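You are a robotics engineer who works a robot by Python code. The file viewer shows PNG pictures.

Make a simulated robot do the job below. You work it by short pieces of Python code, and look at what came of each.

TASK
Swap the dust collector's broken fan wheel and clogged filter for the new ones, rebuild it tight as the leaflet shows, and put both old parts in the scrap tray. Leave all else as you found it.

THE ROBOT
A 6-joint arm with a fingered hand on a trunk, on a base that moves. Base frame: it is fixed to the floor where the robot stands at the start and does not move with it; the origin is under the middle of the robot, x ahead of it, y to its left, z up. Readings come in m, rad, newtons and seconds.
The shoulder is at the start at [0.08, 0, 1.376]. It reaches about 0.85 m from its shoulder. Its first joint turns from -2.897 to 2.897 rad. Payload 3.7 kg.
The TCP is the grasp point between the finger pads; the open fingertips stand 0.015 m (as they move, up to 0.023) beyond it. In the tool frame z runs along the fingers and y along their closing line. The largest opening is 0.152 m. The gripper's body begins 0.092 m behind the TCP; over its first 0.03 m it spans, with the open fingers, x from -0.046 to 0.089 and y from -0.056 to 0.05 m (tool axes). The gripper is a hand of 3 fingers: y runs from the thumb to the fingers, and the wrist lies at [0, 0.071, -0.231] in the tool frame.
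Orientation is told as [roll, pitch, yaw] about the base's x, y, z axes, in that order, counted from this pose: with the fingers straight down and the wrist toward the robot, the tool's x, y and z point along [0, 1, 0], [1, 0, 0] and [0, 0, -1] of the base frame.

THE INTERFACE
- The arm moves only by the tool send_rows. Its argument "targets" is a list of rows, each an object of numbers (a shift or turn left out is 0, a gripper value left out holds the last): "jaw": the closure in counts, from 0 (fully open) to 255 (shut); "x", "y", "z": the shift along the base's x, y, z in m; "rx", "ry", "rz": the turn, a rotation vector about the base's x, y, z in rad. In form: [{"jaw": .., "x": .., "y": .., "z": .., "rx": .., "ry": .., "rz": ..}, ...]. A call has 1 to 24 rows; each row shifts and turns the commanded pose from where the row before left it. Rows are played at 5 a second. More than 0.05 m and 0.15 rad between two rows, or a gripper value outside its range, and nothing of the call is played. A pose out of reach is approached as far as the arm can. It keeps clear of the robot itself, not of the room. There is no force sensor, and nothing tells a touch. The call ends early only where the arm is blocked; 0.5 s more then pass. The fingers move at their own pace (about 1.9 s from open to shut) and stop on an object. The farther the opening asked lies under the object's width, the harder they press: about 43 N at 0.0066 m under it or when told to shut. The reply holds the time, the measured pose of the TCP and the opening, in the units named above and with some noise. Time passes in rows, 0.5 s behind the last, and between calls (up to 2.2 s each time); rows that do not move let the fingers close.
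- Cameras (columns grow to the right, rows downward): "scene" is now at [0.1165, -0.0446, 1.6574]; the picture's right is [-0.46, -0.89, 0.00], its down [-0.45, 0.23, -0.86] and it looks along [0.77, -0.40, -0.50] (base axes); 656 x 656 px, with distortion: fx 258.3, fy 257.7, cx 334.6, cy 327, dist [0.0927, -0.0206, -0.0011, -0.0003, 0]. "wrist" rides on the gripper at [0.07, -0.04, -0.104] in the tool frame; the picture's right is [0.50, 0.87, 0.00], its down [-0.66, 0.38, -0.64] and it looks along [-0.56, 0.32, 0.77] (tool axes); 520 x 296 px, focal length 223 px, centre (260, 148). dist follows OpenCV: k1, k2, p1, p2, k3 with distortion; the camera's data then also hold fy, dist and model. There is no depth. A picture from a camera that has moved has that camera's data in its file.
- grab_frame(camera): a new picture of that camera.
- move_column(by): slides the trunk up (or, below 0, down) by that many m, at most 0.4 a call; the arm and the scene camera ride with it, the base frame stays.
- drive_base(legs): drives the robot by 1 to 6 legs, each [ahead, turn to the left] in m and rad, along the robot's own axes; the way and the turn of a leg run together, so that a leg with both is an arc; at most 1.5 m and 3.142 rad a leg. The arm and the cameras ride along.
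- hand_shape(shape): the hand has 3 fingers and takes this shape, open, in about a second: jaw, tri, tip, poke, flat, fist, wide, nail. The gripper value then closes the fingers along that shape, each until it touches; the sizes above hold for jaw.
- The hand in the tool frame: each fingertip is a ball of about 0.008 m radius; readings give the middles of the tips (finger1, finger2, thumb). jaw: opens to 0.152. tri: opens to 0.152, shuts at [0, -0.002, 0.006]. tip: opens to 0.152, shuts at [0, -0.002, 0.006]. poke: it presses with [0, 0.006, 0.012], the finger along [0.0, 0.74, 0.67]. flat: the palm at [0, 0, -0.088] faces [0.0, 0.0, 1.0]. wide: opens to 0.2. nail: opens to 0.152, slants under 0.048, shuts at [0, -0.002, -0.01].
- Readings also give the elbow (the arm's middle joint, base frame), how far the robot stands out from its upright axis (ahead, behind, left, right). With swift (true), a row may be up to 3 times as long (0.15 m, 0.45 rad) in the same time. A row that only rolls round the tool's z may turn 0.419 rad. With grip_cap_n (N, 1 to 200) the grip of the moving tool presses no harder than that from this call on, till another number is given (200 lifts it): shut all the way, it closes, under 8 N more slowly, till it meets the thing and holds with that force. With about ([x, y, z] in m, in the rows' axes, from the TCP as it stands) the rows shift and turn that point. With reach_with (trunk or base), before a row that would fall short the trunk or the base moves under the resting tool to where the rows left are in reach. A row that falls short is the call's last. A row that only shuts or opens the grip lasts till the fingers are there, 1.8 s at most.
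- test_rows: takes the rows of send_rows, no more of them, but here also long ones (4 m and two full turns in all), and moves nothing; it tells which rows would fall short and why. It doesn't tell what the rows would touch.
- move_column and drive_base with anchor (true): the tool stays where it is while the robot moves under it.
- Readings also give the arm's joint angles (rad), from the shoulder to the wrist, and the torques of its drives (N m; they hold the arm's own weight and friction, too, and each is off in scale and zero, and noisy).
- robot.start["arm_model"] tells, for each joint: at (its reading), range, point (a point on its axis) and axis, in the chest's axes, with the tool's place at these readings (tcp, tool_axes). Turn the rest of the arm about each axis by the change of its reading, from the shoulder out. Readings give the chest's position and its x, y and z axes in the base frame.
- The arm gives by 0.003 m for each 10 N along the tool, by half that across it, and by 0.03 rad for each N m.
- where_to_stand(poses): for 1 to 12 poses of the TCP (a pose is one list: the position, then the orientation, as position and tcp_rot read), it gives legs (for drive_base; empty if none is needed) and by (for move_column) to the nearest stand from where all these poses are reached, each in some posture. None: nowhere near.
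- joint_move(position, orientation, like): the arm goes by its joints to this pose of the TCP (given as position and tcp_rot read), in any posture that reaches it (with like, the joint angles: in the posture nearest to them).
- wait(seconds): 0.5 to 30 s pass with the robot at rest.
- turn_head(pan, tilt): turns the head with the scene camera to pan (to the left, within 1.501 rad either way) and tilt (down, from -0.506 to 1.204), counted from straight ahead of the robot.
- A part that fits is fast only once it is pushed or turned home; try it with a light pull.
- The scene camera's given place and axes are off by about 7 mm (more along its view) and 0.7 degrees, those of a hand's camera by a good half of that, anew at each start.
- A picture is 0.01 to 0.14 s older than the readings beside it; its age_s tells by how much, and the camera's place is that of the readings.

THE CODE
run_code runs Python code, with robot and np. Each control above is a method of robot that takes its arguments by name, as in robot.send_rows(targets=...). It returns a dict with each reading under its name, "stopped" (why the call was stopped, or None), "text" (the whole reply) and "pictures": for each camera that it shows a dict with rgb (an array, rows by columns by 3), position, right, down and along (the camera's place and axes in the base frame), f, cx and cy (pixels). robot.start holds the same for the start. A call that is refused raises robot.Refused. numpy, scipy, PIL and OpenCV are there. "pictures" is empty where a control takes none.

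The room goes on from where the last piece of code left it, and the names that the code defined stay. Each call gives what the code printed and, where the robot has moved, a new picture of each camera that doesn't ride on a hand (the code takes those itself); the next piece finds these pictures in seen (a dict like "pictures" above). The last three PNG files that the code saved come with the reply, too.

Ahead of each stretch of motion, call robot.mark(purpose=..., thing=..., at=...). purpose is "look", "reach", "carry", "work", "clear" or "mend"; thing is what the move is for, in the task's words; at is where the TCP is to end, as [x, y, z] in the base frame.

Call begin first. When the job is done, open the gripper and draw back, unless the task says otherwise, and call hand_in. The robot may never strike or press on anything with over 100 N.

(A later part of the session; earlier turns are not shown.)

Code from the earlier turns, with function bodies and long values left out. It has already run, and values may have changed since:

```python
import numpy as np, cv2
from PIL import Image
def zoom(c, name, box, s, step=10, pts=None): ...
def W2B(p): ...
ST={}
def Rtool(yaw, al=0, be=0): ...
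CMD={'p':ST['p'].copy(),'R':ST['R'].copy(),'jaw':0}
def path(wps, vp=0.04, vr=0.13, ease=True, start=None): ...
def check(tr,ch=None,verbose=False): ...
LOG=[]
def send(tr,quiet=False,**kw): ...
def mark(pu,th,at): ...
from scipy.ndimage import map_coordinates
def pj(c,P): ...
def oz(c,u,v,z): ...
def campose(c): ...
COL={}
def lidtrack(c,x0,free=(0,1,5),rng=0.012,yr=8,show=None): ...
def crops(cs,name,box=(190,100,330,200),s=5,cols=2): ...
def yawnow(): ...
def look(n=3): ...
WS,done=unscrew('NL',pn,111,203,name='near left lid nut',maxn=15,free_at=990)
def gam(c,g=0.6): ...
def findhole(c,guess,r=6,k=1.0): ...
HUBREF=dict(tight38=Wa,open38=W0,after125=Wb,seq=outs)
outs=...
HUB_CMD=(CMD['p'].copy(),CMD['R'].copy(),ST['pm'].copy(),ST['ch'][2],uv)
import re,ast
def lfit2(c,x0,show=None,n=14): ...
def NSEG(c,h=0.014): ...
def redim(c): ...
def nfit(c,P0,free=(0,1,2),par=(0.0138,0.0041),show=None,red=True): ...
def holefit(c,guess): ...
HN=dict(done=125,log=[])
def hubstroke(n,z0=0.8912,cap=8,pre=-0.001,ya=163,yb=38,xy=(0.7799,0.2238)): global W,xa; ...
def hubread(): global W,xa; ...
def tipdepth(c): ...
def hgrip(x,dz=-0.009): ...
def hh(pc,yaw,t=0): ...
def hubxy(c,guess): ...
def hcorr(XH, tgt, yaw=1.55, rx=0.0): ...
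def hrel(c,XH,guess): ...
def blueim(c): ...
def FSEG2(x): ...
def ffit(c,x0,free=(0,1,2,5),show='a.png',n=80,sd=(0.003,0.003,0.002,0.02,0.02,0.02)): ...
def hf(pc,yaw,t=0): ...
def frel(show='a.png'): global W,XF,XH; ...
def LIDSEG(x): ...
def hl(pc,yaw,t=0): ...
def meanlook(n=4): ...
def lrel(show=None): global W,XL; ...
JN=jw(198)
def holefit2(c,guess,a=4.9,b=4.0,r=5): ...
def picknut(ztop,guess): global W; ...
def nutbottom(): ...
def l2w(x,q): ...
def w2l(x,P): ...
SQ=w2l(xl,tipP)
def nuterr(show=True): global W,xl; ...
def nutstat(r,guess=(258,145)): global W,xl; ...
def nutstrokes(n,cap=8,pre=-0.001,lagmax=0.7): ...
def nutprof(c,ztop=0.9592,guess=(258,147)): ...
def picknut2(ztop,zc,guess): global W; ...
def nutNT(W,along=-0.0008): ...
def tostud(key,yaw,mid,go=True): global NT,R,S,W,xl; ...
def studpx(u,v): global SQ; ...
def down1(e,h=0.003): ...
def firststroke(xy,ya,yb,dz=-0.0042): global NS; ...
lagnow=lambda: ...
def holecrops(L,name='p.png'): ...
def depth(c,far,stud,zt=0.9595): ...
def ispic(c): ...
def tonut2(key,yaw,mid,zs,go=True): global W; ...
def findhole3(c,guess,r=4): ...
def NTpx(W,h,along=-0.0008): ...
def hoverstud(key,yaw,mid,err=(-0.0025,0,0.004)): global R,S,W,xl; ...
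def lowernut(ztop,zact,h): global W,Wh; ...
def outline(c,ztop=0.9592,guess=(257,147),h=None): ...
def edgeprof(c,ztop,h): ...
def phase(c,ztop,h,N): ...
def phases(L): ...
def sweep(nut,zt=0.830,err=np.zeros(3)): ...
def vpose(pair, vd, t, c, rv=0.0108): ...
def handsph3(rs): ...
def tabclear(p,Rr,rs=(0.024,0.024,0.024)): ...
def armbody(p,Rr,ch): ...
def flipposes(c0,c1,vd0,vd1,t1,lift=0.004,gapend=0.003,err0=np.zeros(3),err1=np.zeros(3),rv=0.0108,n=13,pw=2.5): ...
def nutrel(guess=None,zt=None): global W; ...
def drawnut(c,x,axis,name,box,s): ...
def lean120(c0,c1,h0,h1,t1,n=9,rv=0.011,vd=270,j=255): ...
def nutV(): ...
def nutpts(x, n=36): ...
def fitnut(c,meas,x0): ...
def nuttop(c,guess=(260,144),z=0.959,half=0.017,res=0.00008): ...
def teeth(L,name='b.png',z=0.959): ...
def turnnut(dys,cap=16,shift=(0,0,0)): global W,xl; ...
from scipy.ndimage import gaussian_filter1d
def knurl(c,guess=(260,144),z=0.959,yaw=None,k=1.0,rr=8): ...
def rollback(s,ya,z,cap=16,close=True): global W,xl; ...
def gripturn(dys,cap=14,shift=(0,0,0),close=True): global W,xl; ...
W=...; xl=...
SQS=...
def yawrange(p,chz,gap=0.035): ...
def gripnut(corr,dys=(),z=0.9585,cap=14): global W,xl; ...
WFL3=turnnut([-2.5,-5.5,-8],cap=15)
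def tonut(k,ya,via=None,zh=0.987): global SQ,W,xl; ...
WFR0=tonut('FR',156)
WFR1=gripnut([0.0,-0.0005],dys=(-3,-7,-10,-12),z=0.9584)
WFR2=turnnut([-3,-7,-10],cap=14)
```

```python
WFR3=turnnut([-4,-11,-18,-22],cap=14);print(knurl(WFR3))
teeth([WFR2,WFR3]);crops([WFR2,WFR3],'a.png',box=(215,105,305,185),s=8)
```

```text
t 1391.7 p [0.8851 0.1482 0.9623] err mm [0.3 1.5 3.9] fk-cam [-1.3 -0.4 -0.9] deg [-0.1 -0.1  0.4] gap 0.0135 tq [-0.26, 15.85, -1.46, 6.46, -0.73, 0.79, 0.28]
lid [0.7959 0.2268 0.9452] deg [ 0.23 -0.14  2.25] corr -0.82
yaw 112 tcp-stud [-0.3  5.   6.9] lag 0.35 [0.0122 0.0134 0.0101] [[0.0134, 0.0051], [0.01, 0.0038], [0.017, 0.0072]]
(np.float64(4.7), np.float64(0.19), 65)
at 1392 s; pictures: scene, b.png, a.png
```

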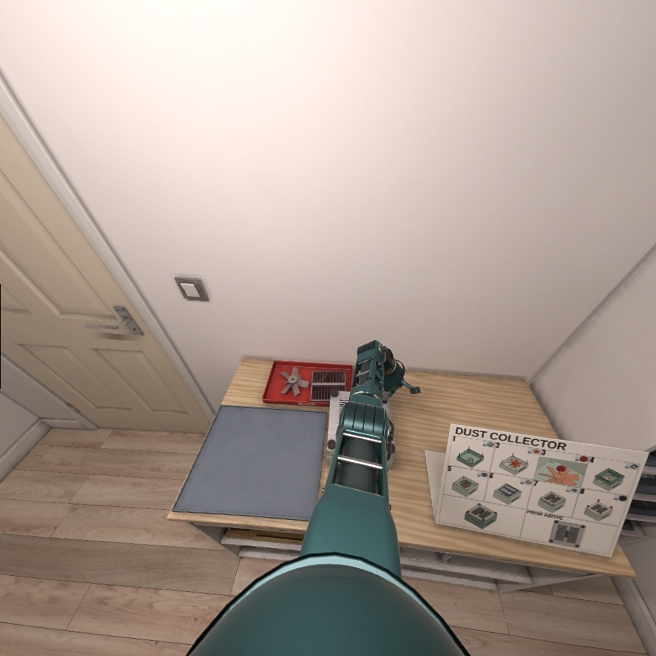

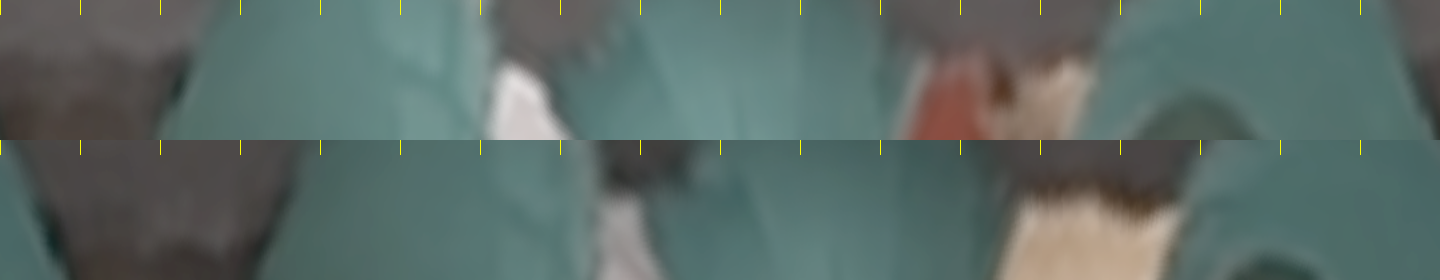

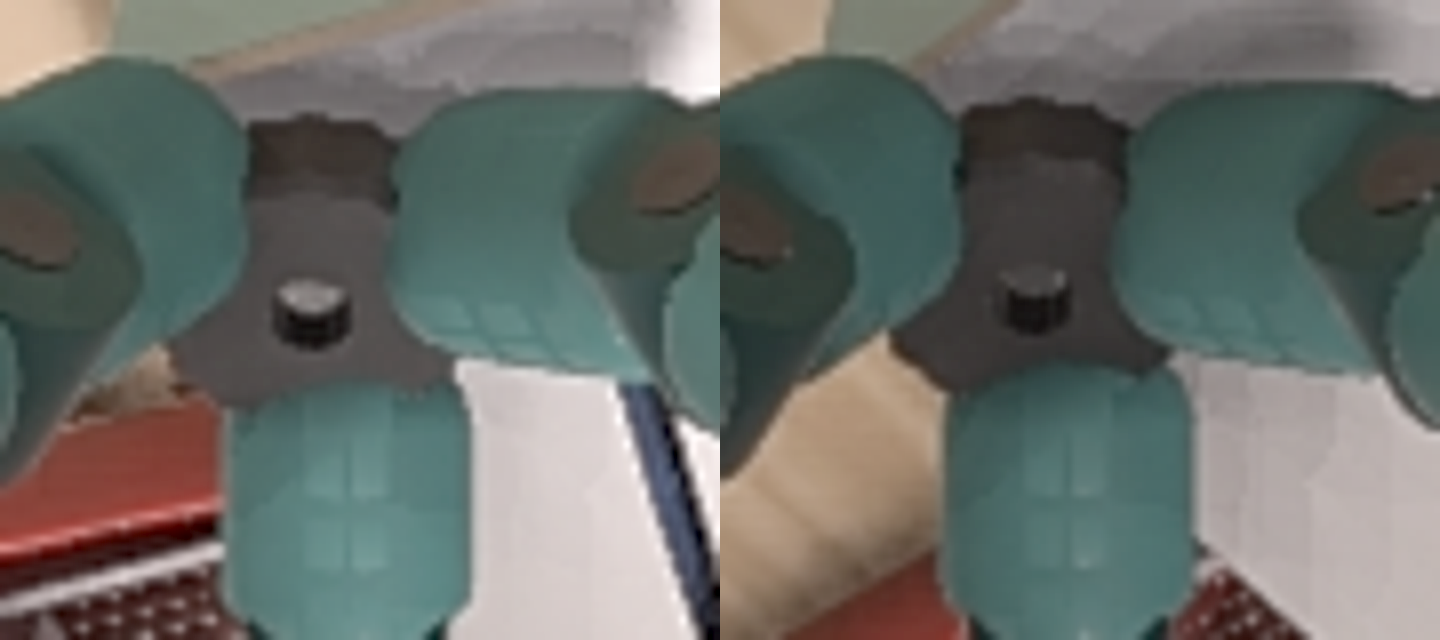

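```python
s=l2w(xl,SQ)[:2];print(s,CMD['p'])
WFR4=rollback(s+[-0.001,0.0],158,0.9584,close=False)
WFR5=gripturn([-4,-11,-18,-22],cap=14,shift=np.r_[-(ST['pm']-l2w(xl,SQ))[:2]*0.7,0])
teeth([WFR3,WFR4,WFR5]);crops([WFR4,WFR5],'a.png',box=(215,105,305,185),s=8)
```

```text
[0.88538156 0.14318856] [0.88478007 0.1467222  0.9584    ]
t 1393.2 p [0.8845 0.1432 0.9608] err mm [ 0.1 -0.   2.4] fk-cam [-2.2  1.  -0.6] deg [-0.1  0.1  0.1] gap 0.0357 tq [-0.74, 12.99, -1.71, 6.35, -0.19, 0.63, -0.06]
lid [0.7956 0.2261 0.9459] deg [ 0.23 -0.14  1.8 ] corr -0.83
yaw 158 tcp-stud [-0.   1.4  4.7] lag 0.08 [0.0092 0.0092 0.0092] [[0.0243, 0.0061], [0.0239, 0.0057], [0.0263, 0.0059]] knurl (np.float64(10.8), np.float64(0.15), 254)
t 1395.4 p [0.8859 0.1432 0.961 ] err mm [1.6 1.  2.6] fk-cam [-0.7  0.4  0.5] deg [ 0.  -0.3  0.1] gap 0.0165 tq [-1.15, 12.84, -1.81, 5.17, -0.74, -0.43, -0.23]
lid [0.7955 0.2262 0.9453] deg [ 0.23 -0.14  1.74] corr -0.88
yaw 136 tcp-stud [1.6 1.4 5.4] lag 0.14 [0.0101 0.012  0.0112] [[0.0159, 0.0057], [0.014, 0.0038], [0.013, 0.0047]] knurl (np.float64(8.9), np.float64(0.2), 89)
at 1395 s; pictures: scene, b.png, a.png
```

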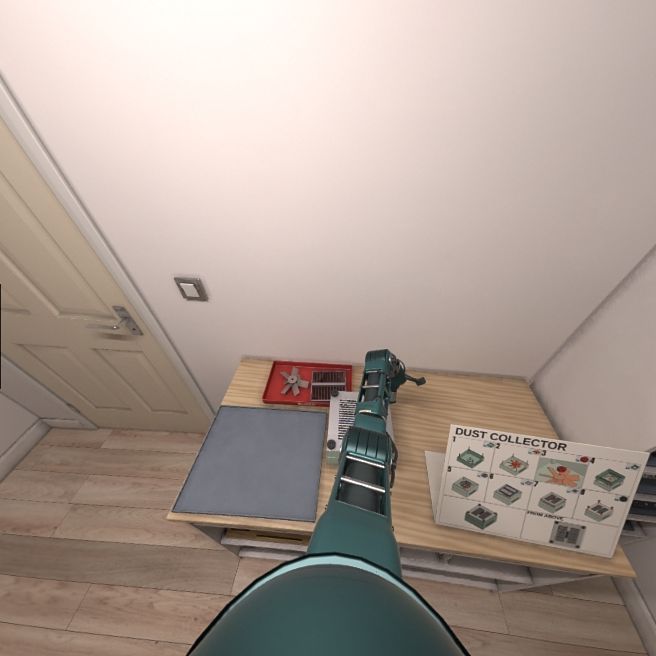

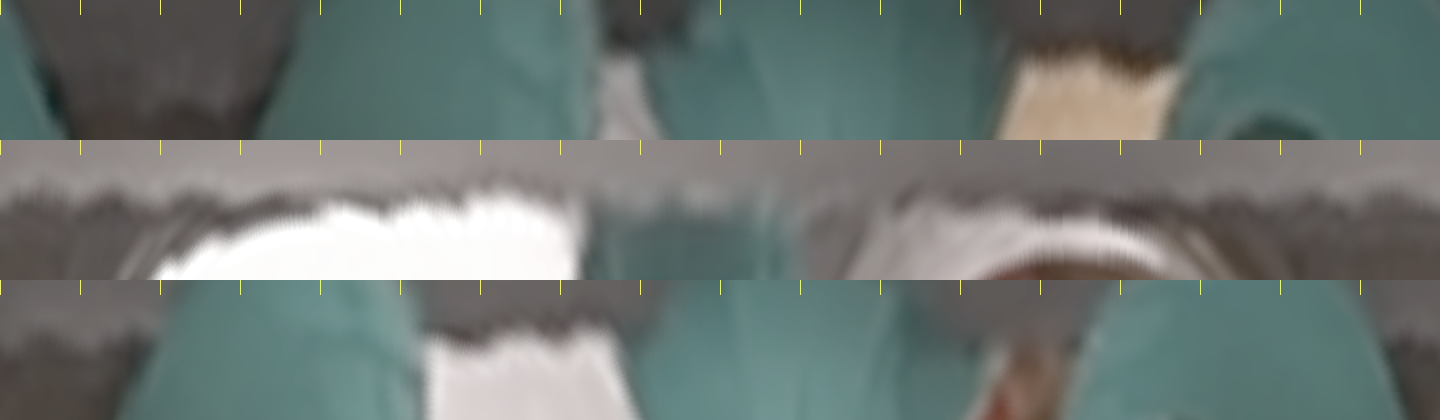

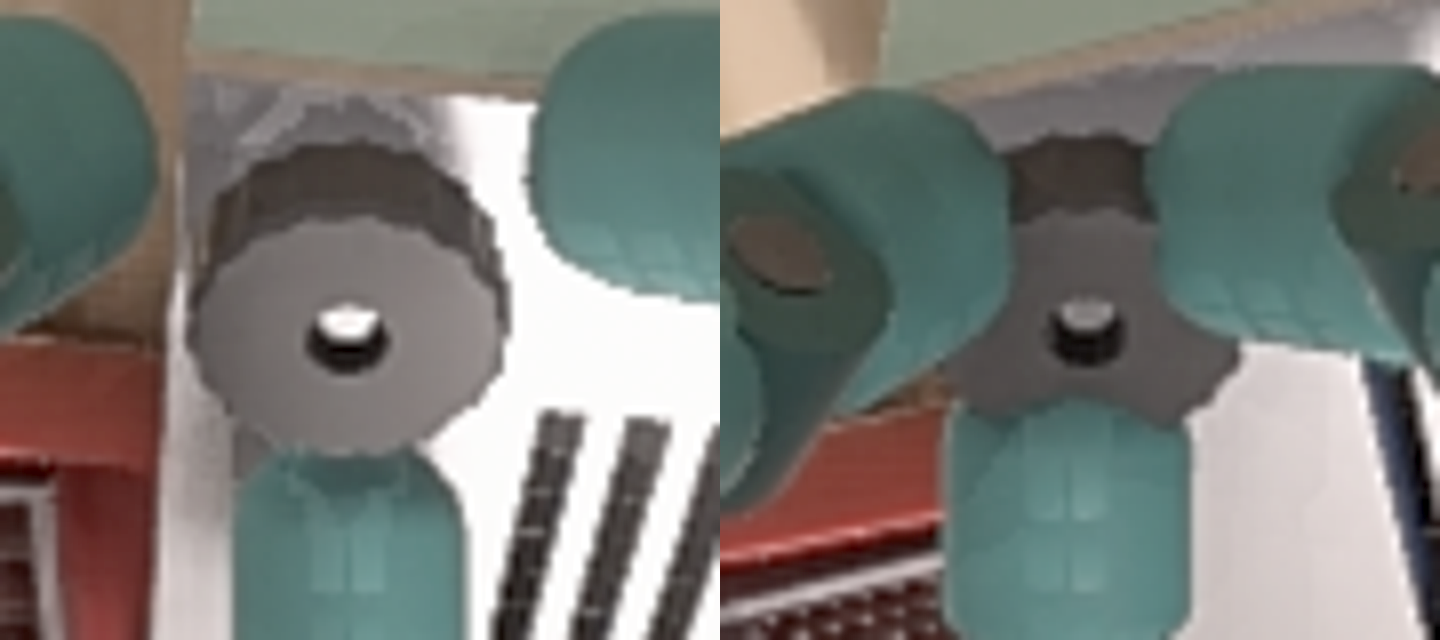

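```python
WFR6=turnnut([-3,-8,-12],cap=14);k6=knurl(WFR6);print(k6)
L=[WFR5,WFR6]
if abs(((8.9-k6[0])%20)-12)<4 and lagnow()<0.6:
    WFR7=turnnut([-3,-8,-12],cap=14);print(knurl(WFR7));L.append(WFR7)
teeth(L);crops(L[-2:],'a.png',box=(215,105,305,185),s=8)
```

```text
t 1396.4 p [0.8871 0.1426 0.9617] err mm [2.4 0.7 3.3] fk-cam [-0.4  0.8  0.2] deg [-0.5 -0.3  0.7] gap 0.0151 tq [-0.8, 12.1, -1.64, 4.32, -0.42, -0.65, 0.07]
lid [0.7955 0.226  0.9449] deg [ 0.23 -0.14  1.14] corr -0.84
yaw 124 tcp-stud [3.7 1.8 6.5] lag 0.69 [0.0104 0.0125 0.0121] [[0.0172, 0.0065], [0.0129, 0.0043], [0.0126, 0.005]]
(np.float64(8.0), np.float64(0.14), 87)
at 1396 s; pictures: scene, b.png, a.png
```

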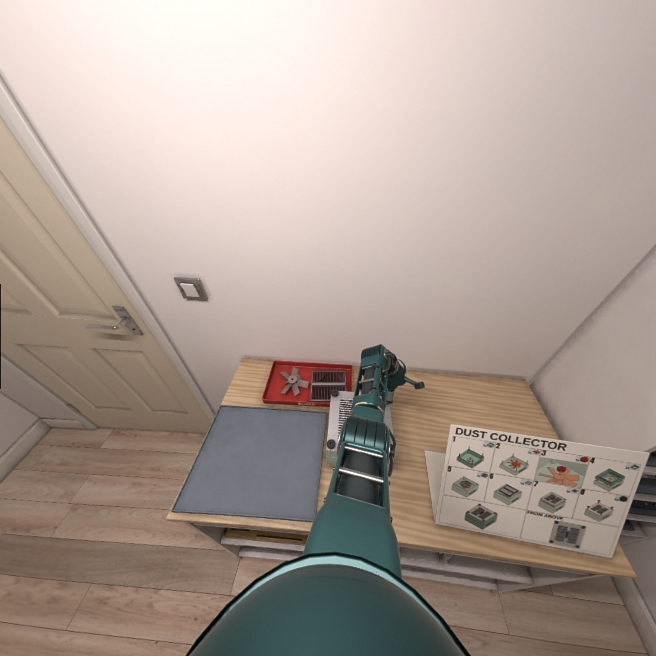

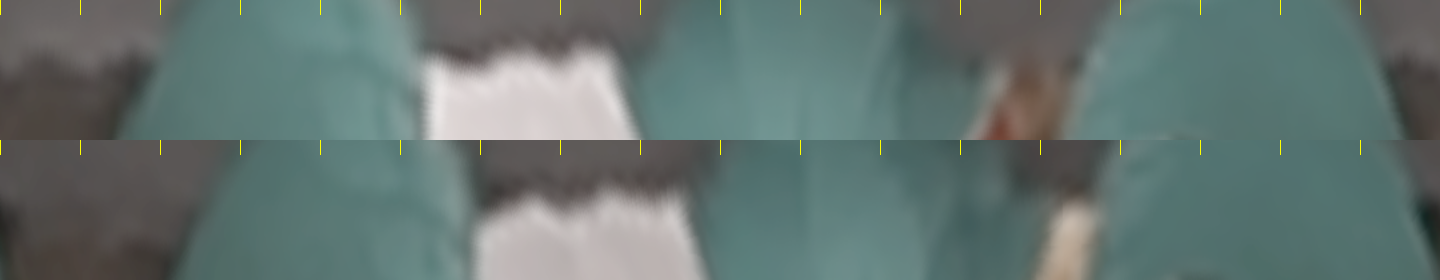

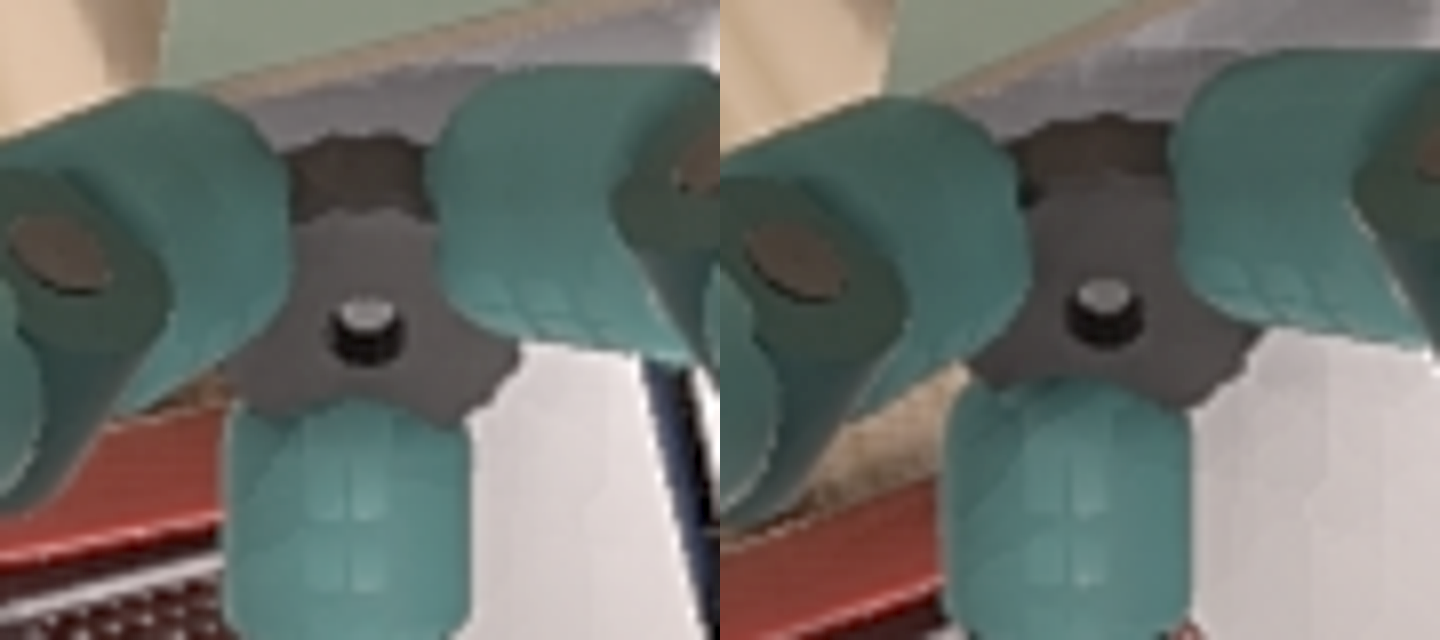

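```python
WFR7=turnnut([-2,-4.5,-6],cap=15);print(knurl(WFR7))
teeth([WFR5,WFR6,WFR7]);crops([WFR6,WFR7],'a.png',box=(215,105,305,185),s=8)
```

```text
t 1397.5 p [0.8882 0.1386 0.9636] err mm [ 3.4 -2.9  5.2] fk-cam [-1.4 -0.3  0.2] deg [-0.3 -0.5  0.2] gap 0.015 tq [-3.08, 10.2, -1.74, 3.5, 0.49, -0.96, -0.13]
lid [0.7945 0.226  0.9453] deg [ 0.23 -0.14  0.25] corr -0.82
yaw 118 tcp-stud [ 7.1 -0.7  8. ] lag 0.17 [0.0107 0.014  0.0169] [[0.0216, 0.0076], [0.0111, 0.0044], [0.0068, 0.0016]]
(np.float64(1.7), np.float64(0.09), 39)
at 1397 s; pictures: scene, b.png, a.png
```

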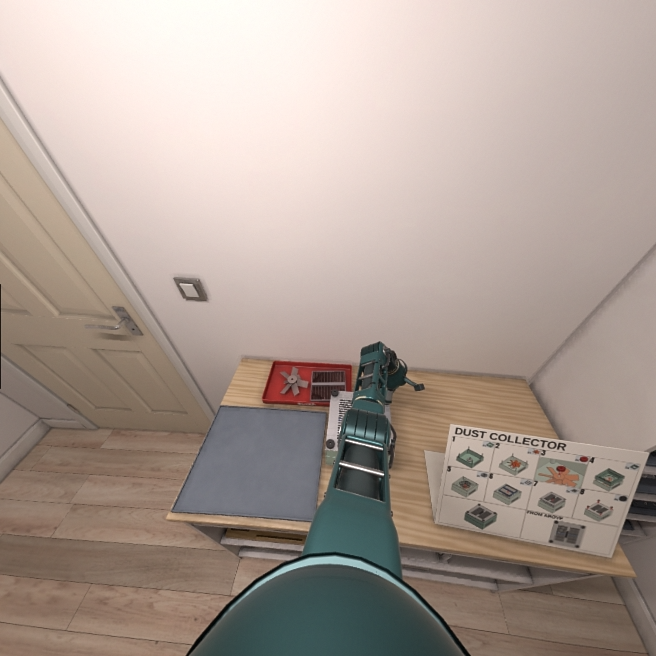

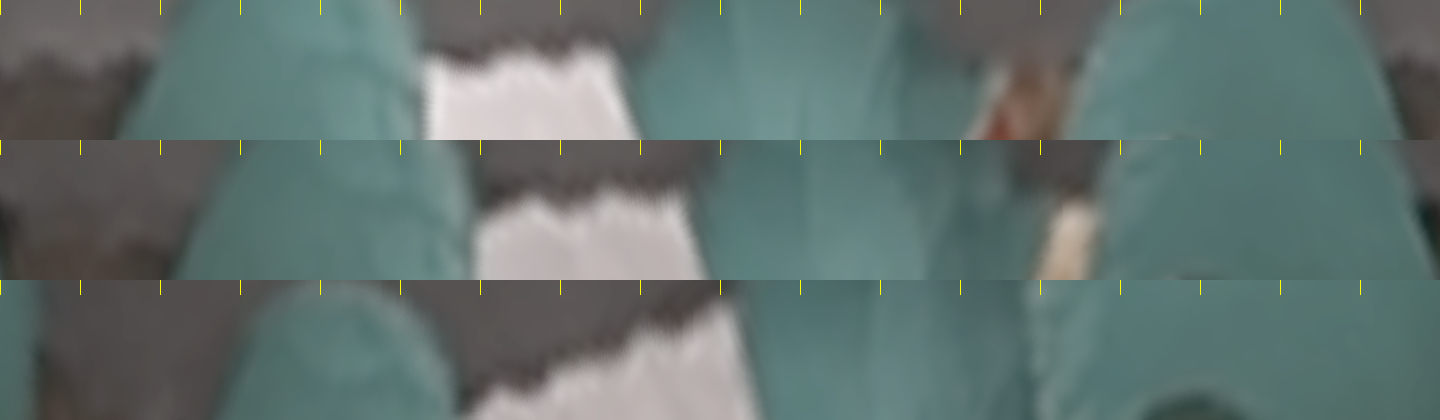

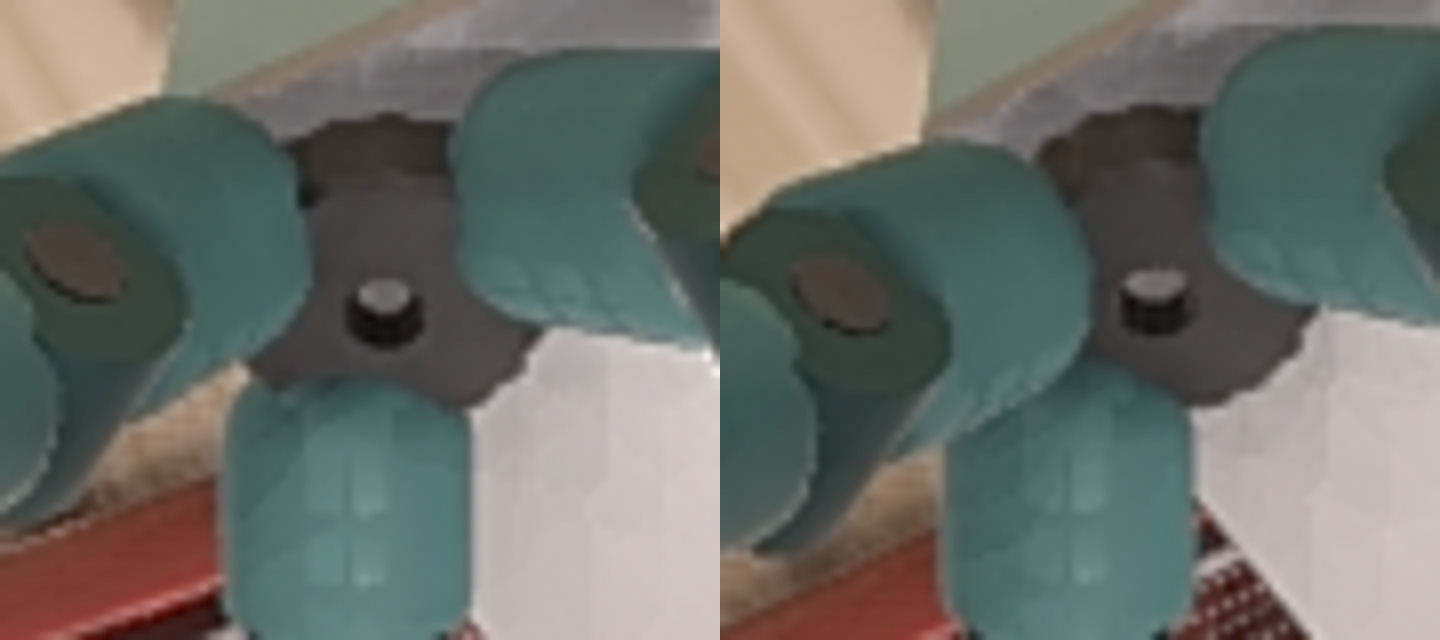

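```python
print(len(LOG));print(LOG[-1][:1500])
```

```text
442
t: 1397.5
position: [0.8938, -0.0967, 0.9634]
tcp_rot: [-0.006, 0.007, 1.803]
finger_gap: 0.015
shape: wide
fingertips: [[0.0185, 0.0112, 0.0076], [-0.0095, 0.0058, 0.0044], [0.0008, -0.0068, 0.0016]]
joint angles: [0.182, 0.782, 0.0, 0.686, -0.63, -1.093, -2.009]
joint torques: [-3.08, 10.2, -1.74, 3.5, 0.49, -0.96, -0.13]
elbow: [0.6379, 0.0757, 1.2561]
joints allow a turn about the tool's z of: [0.175, -0.698]
trunk travel left (down, up): [-0.835, 0.005]
robot x, y, heading: [0.3148, 0.1959, -0.221]
stands out: [0.677, 0.268, 0.304, 0.304]
chest position: [0.3171, 0.1926, 1.4736]
chest axes: [[0.9768, -0.2143, -0.0004], [0.2143, 0.9768, 0.0009], [0.0002, -0.0009, 1.0]]
head pan, tilt: [0.049, 0.752]
at 1397 s; pictures: none, as the robot has not moved
```

```python
def parse(t):
    d={}
    for l in t.splitlines():
        if ': ' in l:
            k,v=l.split(': ',1)
            try: d[k]=ast.literal_eval(v)
            except Exception: d[k]=v
    return d
PL=[parse(t) for t in LOG]
for i,d in enumerate(PL):
    if 'position' not in d: continue
    p=W2B(d['position'])
    if np.hypot(p[0]-0.775,p[1]-0.22)<0.05 and p[2]<0.92:
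        print(i,d['t'],np.round(p,4),np.round(np.degrees(d['tcp_rot'])+[0,0,15],1),d['finger_gap'],d['shape'],d['joint torques'],[round(float(np.hypot(*f[:2])),4) for f in d['fingertips']])
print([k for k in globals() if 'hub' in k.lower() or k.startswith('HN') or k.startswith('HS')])
```

```text
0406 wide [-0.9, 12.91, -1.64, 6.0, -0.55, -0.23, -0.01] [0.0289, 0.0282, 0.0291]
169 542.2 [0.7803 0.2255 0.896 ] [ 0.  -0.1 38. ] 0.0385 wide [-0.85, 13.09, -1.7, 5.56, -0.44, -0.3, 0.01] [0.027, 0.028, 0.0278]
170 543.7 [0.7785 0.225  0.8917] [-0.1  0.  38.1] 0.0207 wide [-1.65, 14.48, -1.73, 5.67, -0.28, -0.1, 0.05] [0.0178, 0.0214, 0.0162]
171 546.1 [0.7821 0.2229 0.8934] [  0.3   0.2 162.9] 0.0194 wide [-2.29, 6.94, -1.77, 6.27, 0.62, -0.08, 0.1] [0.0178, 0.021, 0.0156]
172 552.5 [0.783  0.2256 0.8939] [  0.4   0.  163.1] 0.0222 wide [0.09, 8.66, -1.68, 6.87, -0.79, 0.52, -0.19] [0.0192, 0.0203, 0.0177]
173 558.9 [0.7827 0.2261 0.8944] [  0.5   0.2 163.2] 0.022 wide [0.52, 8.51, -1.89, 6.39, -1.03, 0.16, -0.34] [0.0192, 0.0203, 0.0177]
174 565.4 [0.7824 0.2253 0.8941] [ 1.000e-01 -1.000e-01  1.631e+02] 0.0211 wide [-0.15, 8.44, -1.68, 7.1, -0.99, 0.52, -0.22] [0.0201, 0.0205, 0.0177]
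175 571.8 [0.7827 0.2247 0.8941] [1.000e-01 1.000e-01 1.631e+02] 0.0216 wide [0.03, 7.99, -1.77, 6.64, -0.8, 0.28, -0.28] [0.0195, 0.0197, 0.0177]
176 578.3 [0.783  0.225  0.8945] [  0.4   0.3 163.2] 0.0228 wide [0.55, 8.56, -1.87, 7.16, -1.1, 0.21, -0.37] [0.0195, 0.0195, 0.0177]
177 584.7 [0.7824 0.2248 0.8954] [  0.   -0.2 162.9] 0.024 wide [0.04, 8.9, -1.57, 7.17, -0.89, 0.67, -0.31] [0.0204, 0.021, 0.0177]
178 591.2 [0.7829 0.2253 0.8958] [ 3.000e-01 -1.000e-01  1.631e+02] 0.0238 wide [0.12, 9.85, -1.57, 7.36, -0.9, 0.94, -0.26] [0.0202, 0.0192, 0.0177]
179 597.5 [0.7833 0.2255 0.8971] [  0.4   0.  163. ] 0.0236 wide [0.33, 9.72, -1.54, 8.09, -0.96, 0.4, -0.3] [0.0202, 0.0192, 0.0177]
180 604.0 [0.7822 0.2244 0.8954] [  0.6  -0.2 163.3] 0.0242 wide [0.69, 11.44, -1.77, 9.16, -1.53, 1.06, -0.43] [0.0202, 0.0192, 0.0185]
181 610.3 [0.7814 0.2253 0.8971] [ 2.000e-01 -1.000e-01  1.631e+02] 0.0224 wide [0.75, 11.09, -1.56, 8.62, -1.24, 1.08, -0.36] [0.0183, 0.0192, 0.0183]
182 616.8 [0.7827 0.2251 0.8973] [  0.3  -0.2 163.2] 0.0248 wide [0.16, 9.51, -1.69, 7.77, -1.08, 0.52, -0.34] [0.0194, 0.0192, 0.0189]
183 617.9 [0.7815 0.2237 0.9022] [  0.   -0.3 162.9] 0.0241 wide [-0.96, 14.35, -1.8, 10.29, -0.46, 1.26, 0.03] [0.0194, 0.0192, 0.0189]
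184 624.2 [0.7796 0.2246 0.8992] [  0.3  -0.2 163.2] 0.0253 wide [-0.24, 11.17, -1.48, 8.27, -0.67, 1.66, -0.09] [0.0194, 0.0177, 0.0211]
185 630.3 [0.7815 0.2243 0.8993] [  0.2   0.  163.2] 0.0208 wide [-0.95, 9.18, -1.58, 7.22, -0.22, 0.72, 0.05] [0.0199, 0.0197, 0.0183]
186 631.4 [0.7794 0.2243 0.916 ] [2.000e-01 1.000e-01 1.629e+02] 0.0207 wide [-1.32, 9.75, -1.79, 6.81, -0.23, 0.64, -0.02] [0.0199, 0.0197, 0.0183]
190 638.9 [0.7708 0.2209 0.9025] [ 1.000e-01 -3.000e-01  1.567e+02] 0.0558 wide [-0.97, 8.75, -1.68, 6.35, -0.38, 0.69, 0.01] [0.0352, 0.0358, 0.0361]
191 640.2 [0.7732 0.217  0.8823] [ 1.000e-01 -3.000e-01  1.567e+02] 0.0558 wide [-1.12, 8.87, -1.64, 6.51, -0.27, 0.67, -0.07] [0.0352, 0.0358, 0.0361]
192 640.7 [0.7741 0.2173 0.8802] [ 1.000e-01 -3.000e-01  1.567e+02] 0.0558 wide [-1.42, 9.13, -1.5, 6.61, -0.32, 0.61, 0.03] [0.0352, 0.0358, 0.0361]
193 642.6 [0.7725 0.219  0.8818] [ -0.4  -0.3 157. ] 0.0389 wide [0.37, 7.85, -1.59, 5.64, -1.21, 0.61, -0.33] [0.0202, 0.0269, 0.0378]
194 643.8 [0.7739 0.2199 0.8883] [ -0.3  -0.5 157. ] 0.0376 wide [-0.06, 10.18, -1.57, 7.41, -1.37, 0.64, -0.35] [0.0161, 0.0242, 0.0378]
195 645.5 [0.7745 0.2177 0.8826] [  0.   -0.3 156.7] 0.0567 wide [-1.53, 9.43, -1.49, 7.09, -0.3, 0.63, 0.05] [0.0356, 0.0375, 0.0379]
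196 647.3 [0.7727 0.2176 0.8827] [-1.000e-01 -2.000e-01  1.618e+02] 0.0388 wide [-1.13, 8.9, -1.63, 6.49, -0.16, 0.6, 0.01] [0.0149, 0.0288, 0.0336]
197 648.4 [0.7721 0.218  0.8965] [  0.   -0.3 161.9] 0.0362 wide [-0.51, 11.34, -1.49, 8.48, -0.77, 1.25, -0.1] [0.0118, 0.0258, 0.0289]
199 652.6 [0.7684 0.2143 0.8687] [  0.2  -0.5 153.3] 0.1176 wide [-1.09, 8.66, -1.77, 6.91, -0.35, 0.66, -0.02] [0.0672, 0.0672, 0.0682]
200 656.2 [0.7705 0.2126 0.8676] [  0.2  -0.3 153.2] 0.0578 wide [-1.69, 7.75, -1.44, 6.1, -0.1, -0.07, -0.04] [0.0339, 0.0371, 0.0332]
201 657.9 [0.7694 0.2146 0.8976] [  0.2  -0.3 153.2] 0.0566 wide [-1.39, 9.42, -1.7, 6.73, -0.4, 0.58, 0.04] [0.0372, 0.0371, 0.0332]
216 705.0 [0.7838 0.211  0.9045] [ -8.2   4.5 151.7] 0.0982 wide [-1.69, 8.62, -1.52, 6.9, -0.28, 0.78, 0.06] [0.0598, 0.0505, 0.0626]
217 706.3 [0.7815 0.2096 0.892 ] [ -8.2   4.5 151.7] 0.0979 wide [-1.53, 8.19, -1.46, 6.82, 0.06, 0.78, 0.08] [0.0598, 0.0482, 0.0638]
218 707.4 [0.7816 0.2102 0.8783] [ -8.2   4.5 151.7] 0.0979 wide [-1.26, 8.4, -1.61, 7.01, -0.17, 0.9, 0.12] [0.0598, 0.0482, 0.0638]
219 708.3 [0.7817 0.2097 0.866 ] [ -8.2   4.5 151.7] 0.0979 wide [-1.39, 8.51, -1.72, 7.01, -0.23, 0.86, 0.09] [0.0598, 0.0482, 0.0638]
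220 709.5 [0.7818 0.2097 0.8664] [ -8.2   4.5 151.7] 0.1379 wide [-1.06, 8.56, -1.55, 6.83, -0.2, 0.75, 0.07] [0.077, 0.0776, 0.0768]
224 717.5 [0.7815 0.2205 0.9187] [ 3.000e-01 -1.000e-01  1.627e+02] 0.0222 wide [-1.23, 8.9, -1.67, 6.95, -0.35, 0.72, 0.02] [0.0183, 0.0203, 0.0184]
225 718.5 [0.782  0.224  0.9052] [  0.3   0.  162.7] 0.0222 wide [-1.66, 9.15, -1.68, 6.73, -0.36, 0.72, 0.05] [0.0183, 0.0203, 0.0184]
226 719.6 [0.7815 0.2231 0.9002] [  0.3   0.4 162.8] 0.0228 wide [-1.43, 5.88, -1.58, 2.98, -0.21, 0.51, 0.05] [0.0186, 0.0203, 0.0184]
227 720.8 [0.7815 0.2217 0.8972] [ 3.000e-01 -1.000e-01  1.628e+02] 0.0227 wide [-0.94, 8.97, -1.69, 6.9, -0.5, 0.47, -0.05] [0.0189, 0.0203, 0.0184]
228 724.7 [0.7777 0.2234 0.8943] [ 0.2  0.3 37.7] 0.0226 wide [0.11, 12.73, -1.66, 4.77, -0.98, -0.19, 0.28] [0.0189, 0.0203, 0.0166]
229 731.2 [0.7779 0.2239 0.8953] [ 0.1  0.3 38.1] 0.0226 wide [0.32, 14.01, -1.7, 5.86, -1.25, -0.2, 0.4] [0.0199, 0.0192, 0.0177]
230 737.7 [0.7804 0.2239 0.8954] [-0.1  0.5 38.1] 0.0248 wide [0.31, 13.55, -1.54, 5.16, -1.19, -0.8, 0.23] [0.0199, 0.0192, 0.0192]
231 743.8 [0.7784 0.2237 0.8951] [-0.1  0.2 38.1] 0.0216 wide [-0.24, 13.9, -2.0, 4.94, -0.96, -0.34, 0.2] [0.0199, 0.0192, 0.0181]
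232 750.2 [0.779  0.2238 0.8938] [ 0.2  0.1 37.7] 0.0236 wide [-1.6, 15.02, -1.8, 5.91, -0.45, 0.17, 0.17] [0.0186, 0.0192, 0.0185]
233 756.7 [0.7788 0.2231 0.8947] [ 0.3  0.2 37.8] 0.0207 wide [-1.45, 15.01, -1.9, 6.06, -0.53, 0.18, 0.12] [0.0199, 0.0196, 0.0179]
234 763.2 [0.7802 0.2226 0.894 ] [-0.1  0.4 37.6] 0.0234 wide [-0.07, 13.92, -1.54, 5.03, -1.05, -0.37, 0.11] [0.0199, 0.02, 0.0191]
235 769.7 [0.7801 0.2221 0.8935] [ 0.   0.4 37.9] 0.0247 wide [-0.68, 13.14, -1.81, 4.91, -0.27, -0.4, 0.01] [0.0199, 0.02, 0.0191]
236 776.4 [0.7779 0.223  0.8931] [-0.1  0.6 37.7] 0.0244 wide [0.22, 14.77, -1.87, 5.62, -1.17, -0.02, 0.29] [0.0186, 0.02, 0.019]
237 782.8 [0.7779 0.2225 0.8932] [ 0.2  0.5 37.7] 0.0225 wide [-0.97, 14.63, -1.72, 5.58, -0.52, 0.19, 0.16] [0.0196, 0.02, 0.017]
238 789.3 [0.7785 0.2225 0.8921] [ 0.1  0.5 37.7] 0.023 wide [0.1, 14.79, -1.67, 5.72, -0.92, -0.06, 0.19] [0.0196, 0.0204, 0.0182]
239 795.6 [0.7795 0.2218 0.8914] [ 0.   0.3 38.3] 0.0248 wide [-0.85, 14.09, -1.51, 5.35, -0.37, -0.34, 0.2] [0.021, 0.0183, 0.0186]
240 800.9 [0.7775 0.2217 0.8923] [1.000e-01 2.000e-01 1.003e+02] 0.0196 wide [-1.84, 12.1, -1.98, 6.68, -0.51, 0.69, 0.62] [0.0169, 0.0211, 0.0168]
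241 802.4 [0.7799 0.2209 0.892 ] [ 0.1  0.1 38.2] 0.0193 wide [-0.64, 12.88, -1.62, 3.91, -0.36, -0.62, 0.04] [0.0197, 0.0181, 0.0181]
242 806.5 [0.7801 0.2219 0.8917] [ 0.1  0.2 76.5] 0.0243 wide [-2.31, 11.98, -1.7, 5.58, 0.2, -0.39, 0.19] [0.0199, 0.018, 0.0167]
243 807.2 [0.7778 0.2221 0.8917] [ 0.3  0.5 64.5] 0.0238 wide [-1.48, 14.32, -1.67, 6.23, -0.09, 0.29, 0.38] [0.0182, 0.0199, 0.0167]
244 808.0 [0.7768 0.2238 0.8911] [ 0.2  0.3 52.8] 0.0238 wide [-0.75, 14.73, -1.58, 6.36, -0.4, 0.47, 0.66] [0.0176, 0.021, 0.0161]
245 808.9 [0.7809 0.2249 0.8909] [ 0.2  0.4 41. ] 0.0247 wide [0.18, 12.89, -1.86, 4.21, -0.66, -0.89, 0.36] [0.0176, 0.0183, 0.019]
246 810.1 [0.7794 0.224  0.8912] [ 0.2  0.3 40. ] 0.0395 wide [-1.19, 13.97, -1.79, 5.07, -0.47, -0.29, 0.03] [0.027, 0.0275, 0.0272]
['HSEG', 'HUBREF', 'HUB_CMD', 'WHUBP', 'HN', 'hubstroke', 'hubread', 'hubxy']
at 1397 s; pictures: none, as the robot has not moved
```

```python
def brief(v):
    if isinstance(v,dict) and 'rgb' in v: return 'pic'
    if isinstance(v,dict): return {k:brief(x) for k,x in v.items()}
    if isinstance(v,(list,tuple)): return [brief(x) for x in v][:40]
    if isinstance(v,np.ndarray) and v.size>20: return 'arr'+str(v.shape)
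    return v
print(brief(HN));print(brief(HUBREF));print(brief(HUB_CMD));print(brief(WS));print(brief(outs))
for i in range(160,187):
    d=PL[i];p=W2B(d['position']);print(i,d['t'],np.round(p,4),round(np.degrees(d['tcp_rot'][2])+15,1),d['finger_gap'],d['joint torques'][4:])
```

```text
{'done': 1673, 'log': ['pic', 'pic', 'pic', 'pic', 'pic', 'pic', 'pic', 'pic', 'pic', 'pic', 'pic', 'pic', 'pic', 'pic', 'pic', 'pic', 'pic', 'pic'], 'hy': np.float64(0.029930726437533153)}
{'tight38': 'pic', 'open38': 'pic', 'after125': 'pic', 'seq': ['pic', 'pic', 'pic', 'pic'], 'seq2': ['pic', 'pic', 'pic', 'pic', 'pic', 'pic', 'pic']}
[array([0.81      , 0.43      , 0.85336027]), array([[-0.2923717 , -0.95630476,  0.        ],
       [-0.95630476,  0.2923717 ,  0.        ],
       [-0.        ,  0.        , -1.        ]]), array([0.80734127, 0.43076714, 0.85254086]), np.float64(1.4495), [np.float64(261.25), np.float64(149.0)]]
['pic', 'pic', 'pic', 'pic', 'pic', 'pic', 'pic', 'pic', 'pic', 'pic', 'pic', 'pic']
['pic', 'pic', 'pic', 'pic', 'pic', 'pic', 'pic', 'pic', 'pic']
160 506.1 [0.7713 0.2772 0.9376] 153.8 0.1859 [-1.05, 2.27, 0.09]
161 512.2 [0.7725 0.2777 0.9584] 153.7 0.188 [-1.0, 1.2, -0.05]
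162 519.2 [0.7737 0.2741 1.0113] 153.9 0.188 [-0.3, 0.79, -0.02]
163 527.7 [0.9016 0.0418 0.8775] 143.0 0.188 [-0.45, 0.84, 0.0]
164 533.3 [0.9009 0.0427 0.8662] 142.8 0.1868 [-0.39, 0.72, -0.02]
165 534.5 [0.909  0.0423 0.8622] 140.1 0.1688 [-0.54, 0.6, -0.03]
166 535.2 [0.9091 0.0424 0.8619] 140.1 0.1789 [-0.36, 0.59, 0.07]
167 539.4 [0.796  0.2058 0.9722] 85.0 0.0746 [-0.6, 0.08, 0.0]
168 541.1 [0.7811 0.2261 0.9139] 51.7 0.0406 [-0.55, -0.23, -0.01]
169 542.2 [0.7803 0.2255 0.896 ] 38.0 0.0385 [-0.44, -0.3, 0.01]
170 543.7 [0.7785 0.225  0.8917] 38.1 0.0207 [-0.28, -0.1, 0.05]
171 546.1 [0.7821 0.2229 0.8934] 162.9 0.0194 [0.62, -0.08, 0.1]
172 552.5 [0.783  0.2256 0.8939] 163.1 0.0222 [-0.79, 0.52, -0.19]
173 558.9 [0.7827 0.2261 0.8944] 163.2 0.022 [-1.03, 0.16, -0.34]
174 565.4 [0.7824 0.2253 0.8941] 163.1 0.0211 [-0.99, 0.52, -0.22]
175 571.8 [0.7827 0.2247 0.8941] 163.1 0.0216 [-0.8, 0.28, -0.28]
176 578.3 [0.783  0.225  0.8945] 163.2 0.0228 [-1.1, 0.21, -0.37]
177 584.7 [0.7824 0.2248 0.8954] 162.9 0.024 [-0.89, 0.67, -0.31]
178 591.2 [0.7829 0.2253 0.8958] 163.1 0.0238 [-0.9, 0.94, -0.26]
179 597.5 [0.7833 0.2255 0.8971] 163.0 0.0236 [-0.96, 0.4, -0.3]
180 604.0 [0.7822 0.2244 0.8954] 163.3 0.0242 [-1.53, 1.06, -0.43]
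181 610.3 [0.7814 0.2253 0.8971] 163.1 0.0224 [-1.24, 1.08, -0.36]
182 616.8 [0.7827 0.2251 0.8973] 163.2 0.0248 [-1.08, 0.52, -0.34]
183 617.9 [0.7815 0.2237 0.9022] 162.9 0.0241 [-0.46, 1.26, 0.03]
184 624.2 [0.7796 0.2246 0.8992] 163.2 0.0253 [-0.67, 1.66, -0.09]
185 630.3 [0.7815 0.2243 0.8993] 163.2 0.0208 [-0.22, 0.72, 0.05]
186 631.4 [0.7794 0.2243 0.916 ] 162.9 0.0207 [-0.23, 0.64, -0.02]
at 1397 s; pictures: none, as the robot has not moved
```

```python
L=HN['log'][-7:]+[HUBREF['tight38']]
crops(L,'a.png',box=(215,110,305,190),s=4,cols=4)
crops([HN['log'][-1],HUBREF['open38']],'b.png',box=(150,70,370,230),s=3,cols=2)
holecrops(HN['log'][-10:]+[HUBREF['tight38'],HUBREF['open38']],'p.png')
```

```text
at 1397 s; pictures: a.png, b.png, p.png
```

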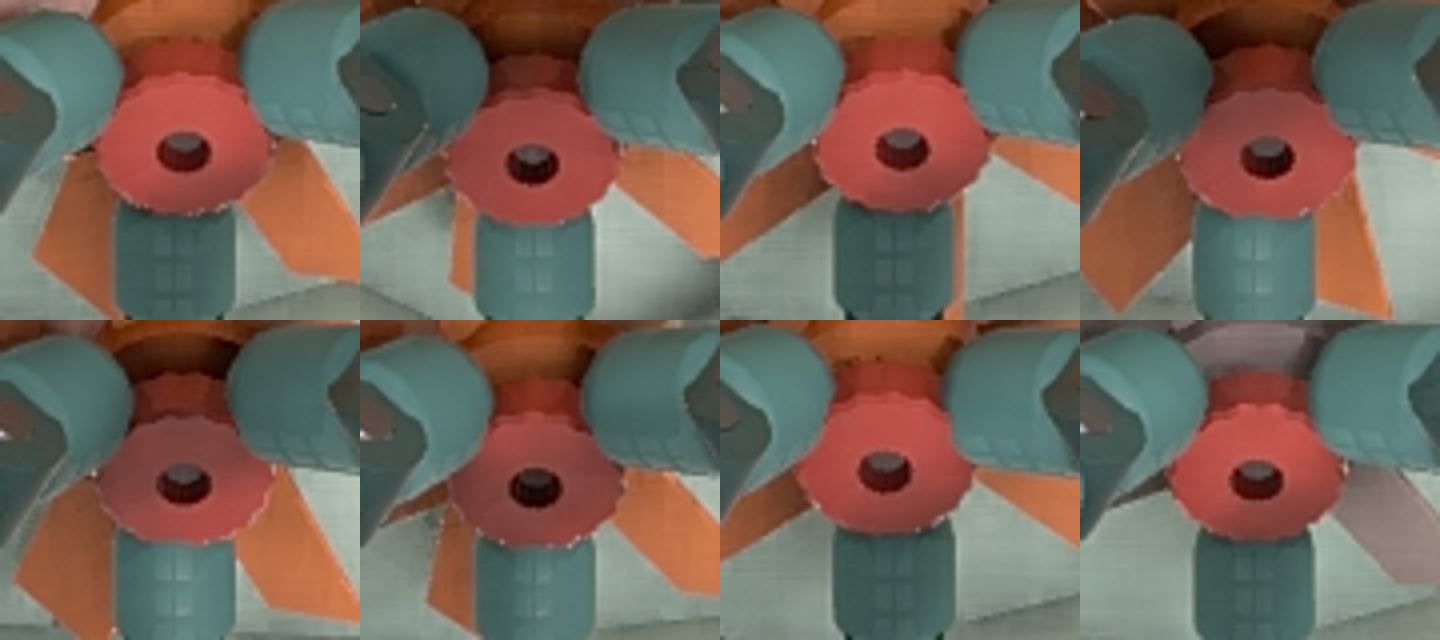

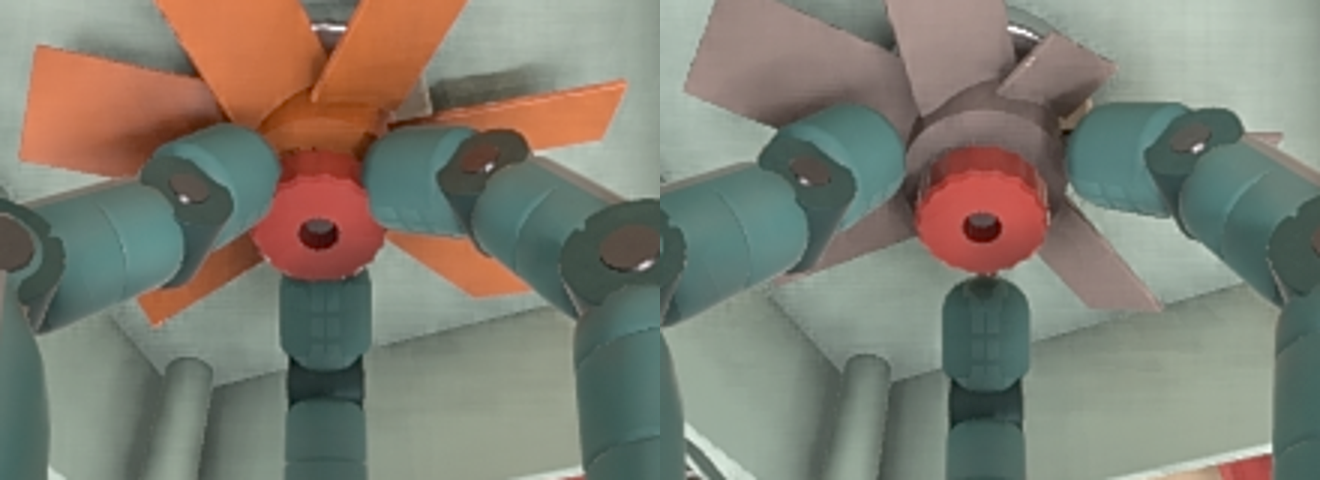

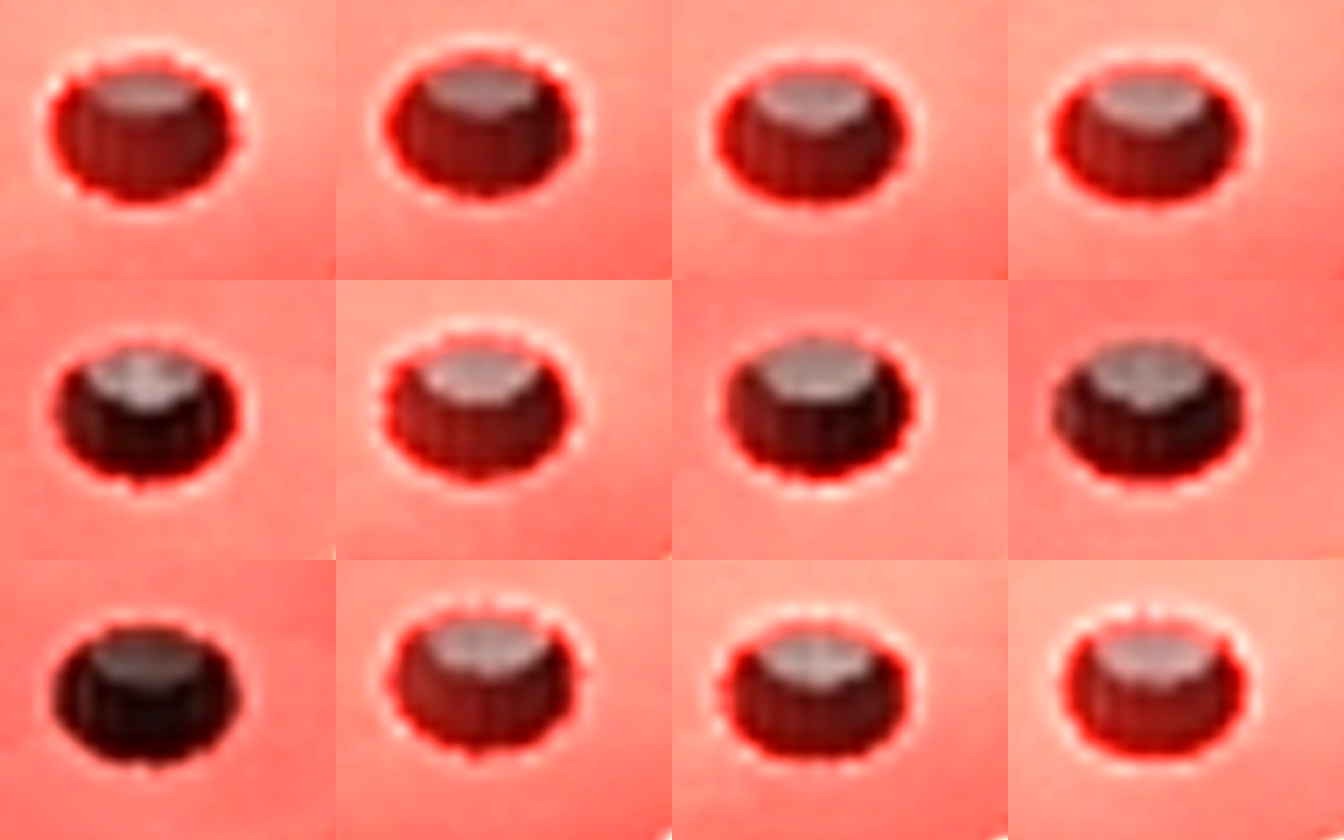

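```python
def knurl2(c,z,R0=0.013,guess=(259,149),k=1.3,ns=(18,)):
    h=holefit(c,guess);p=oz(c,h[0],h[1],z);th=np.radians(np.arange(0,360,1.));rs=np.arange(R0-0.0026,R0+0.0029,0.0002)
    P=np.stack([p[0]+np.outer(np.cos(th),rs),p[1]+np.outer(np.sin(th),rs),np.full((360,len(rs)),z)],-1).reshape(-1,3);uv=pj(c,P)
    I=np.stack([map_coordinates(c['rgb'][...,j].astype(np.float32),[uv[:,1],uv[:,0]],order=3,mode='nearest') for j in range(3)],-1).reshape(360,len(rs),3)
    a=I[:,:4].mean(1);b=I[:,-4:].mean(1);teal=(I[:,:6,1]-I[:,:6,0]).max(1)>8
    a=gaussian_filter1d(a,2,axis=0,mode='wrap');b=gaussian_filter1d(b,2,axis=0,mode='wrap');d=b-a;n=np.linalg.norm(d,axis=1)
    f=np.clip(((I-a[:,None])*d[:,None]).sum(-1)/(n[:,None]**2+1),-.2,1.2);edge=rs[-1]-f.sum(1)*0.0002
    w=np.clip(n/40,0,1)**2*(~teal)*(abs(edge-R0)<0.0016);w=np.minimum(w,np.minimum(np.roll(w,3),np.roll(w,-3)))
    sm=gaussian_filter1d(edge*w,10,mode='wrap')/(gaussian_filter1d(w,10,mode='wrap')+1e-6);e=np.clip(edge-sm,-4e-4,4e-4)
    out=[]
    for N in ns:
        Z=(w*e*np.exp(1j*N*th)).sum()/max(w.sum(),1);out.append((N,round(float(np.degrees(np.angle(Z))/N%(360/N)),1),round(float(abs(Z)*2e3),2)))
    return out,round(float((edge*w).sum()/w.sum()),4),round(w.sum()),I
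Is=[]
for i,c in enumerate(HN['log']):
    p,R=campose(c);y=np.degrees(np.arctan2(R[1,1],R[0,1]))
    o=knurl2(c,p[2]+0.001-0.0,ns=(18,));print(i,round(y),np.round(p[2],4),o[:3]);Is.append(o[3])
im=np.vstack([cv2.resize(np.clip(I,0,255).astype(np.uint8).transpose(1,0,2)[:,::-1],None,fx=4,fy=4,interpolation=cv2.INTER_CUBIC) for I in Is[-8:]]);Image.fromarray(im).save('a.png')
```

```text
0 38 0.8952 ([(18, 10.1, 0.13)], 0.0133, 306)
1 38 0.8953 ([(18, 6.7, 0.14)], 0.0132, 338)
2 38 0.895 ([(18, 5.6, 0.16)], 0.0133, 317)
3 38 0.8942 ([(18, 2.6, 0.15)], 0.0133, 304)
4 38 0.8943 ([(18, 17.5, 0.12)], 0.0131, 304)
5 38 0.8939 ([(18, 13.9, 0.09)], 0.0132, 317)
6 38 0.8934 ([(18, 10.2, 0.1)], 0.0133, 329)
7 38 0.893 ([(18, 7.4, 0.11)], 0.0131, 315)
8 38 0.8933 ([(18, 2.5, 0.11)], 0.0131, 316)
9 38 0.893 ([(18, 0.7, 0.12)], 0.0131, 299)
10 38 0.8922 ([(18, 1.9, 0.15)], 0.0132, 329)
11 38 0.8922 ([(18, 1.8, 0.15)], 0.0132, 332)
12 100 0.8928 ([(18, 17.7, 0.17)], 0.0131, 331)
13 38 0.8925 ([(18, 17.3, 0.17)], 0.0132, 341)
14 76 0.8913 ([(18, 16.2, 0.09)], 0.013, 320)
15 65 0.8905 ([(18, 14.0, 0.11)], 0.0129, 260)
16 53 0.8907 ([(18, 16.9, 0.11)], 0.0131, 293)
17 41 0.8901 ([(18, 16.4, 0.12)], 0.013, 338)
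at 1397 s; pictures: a.png
```

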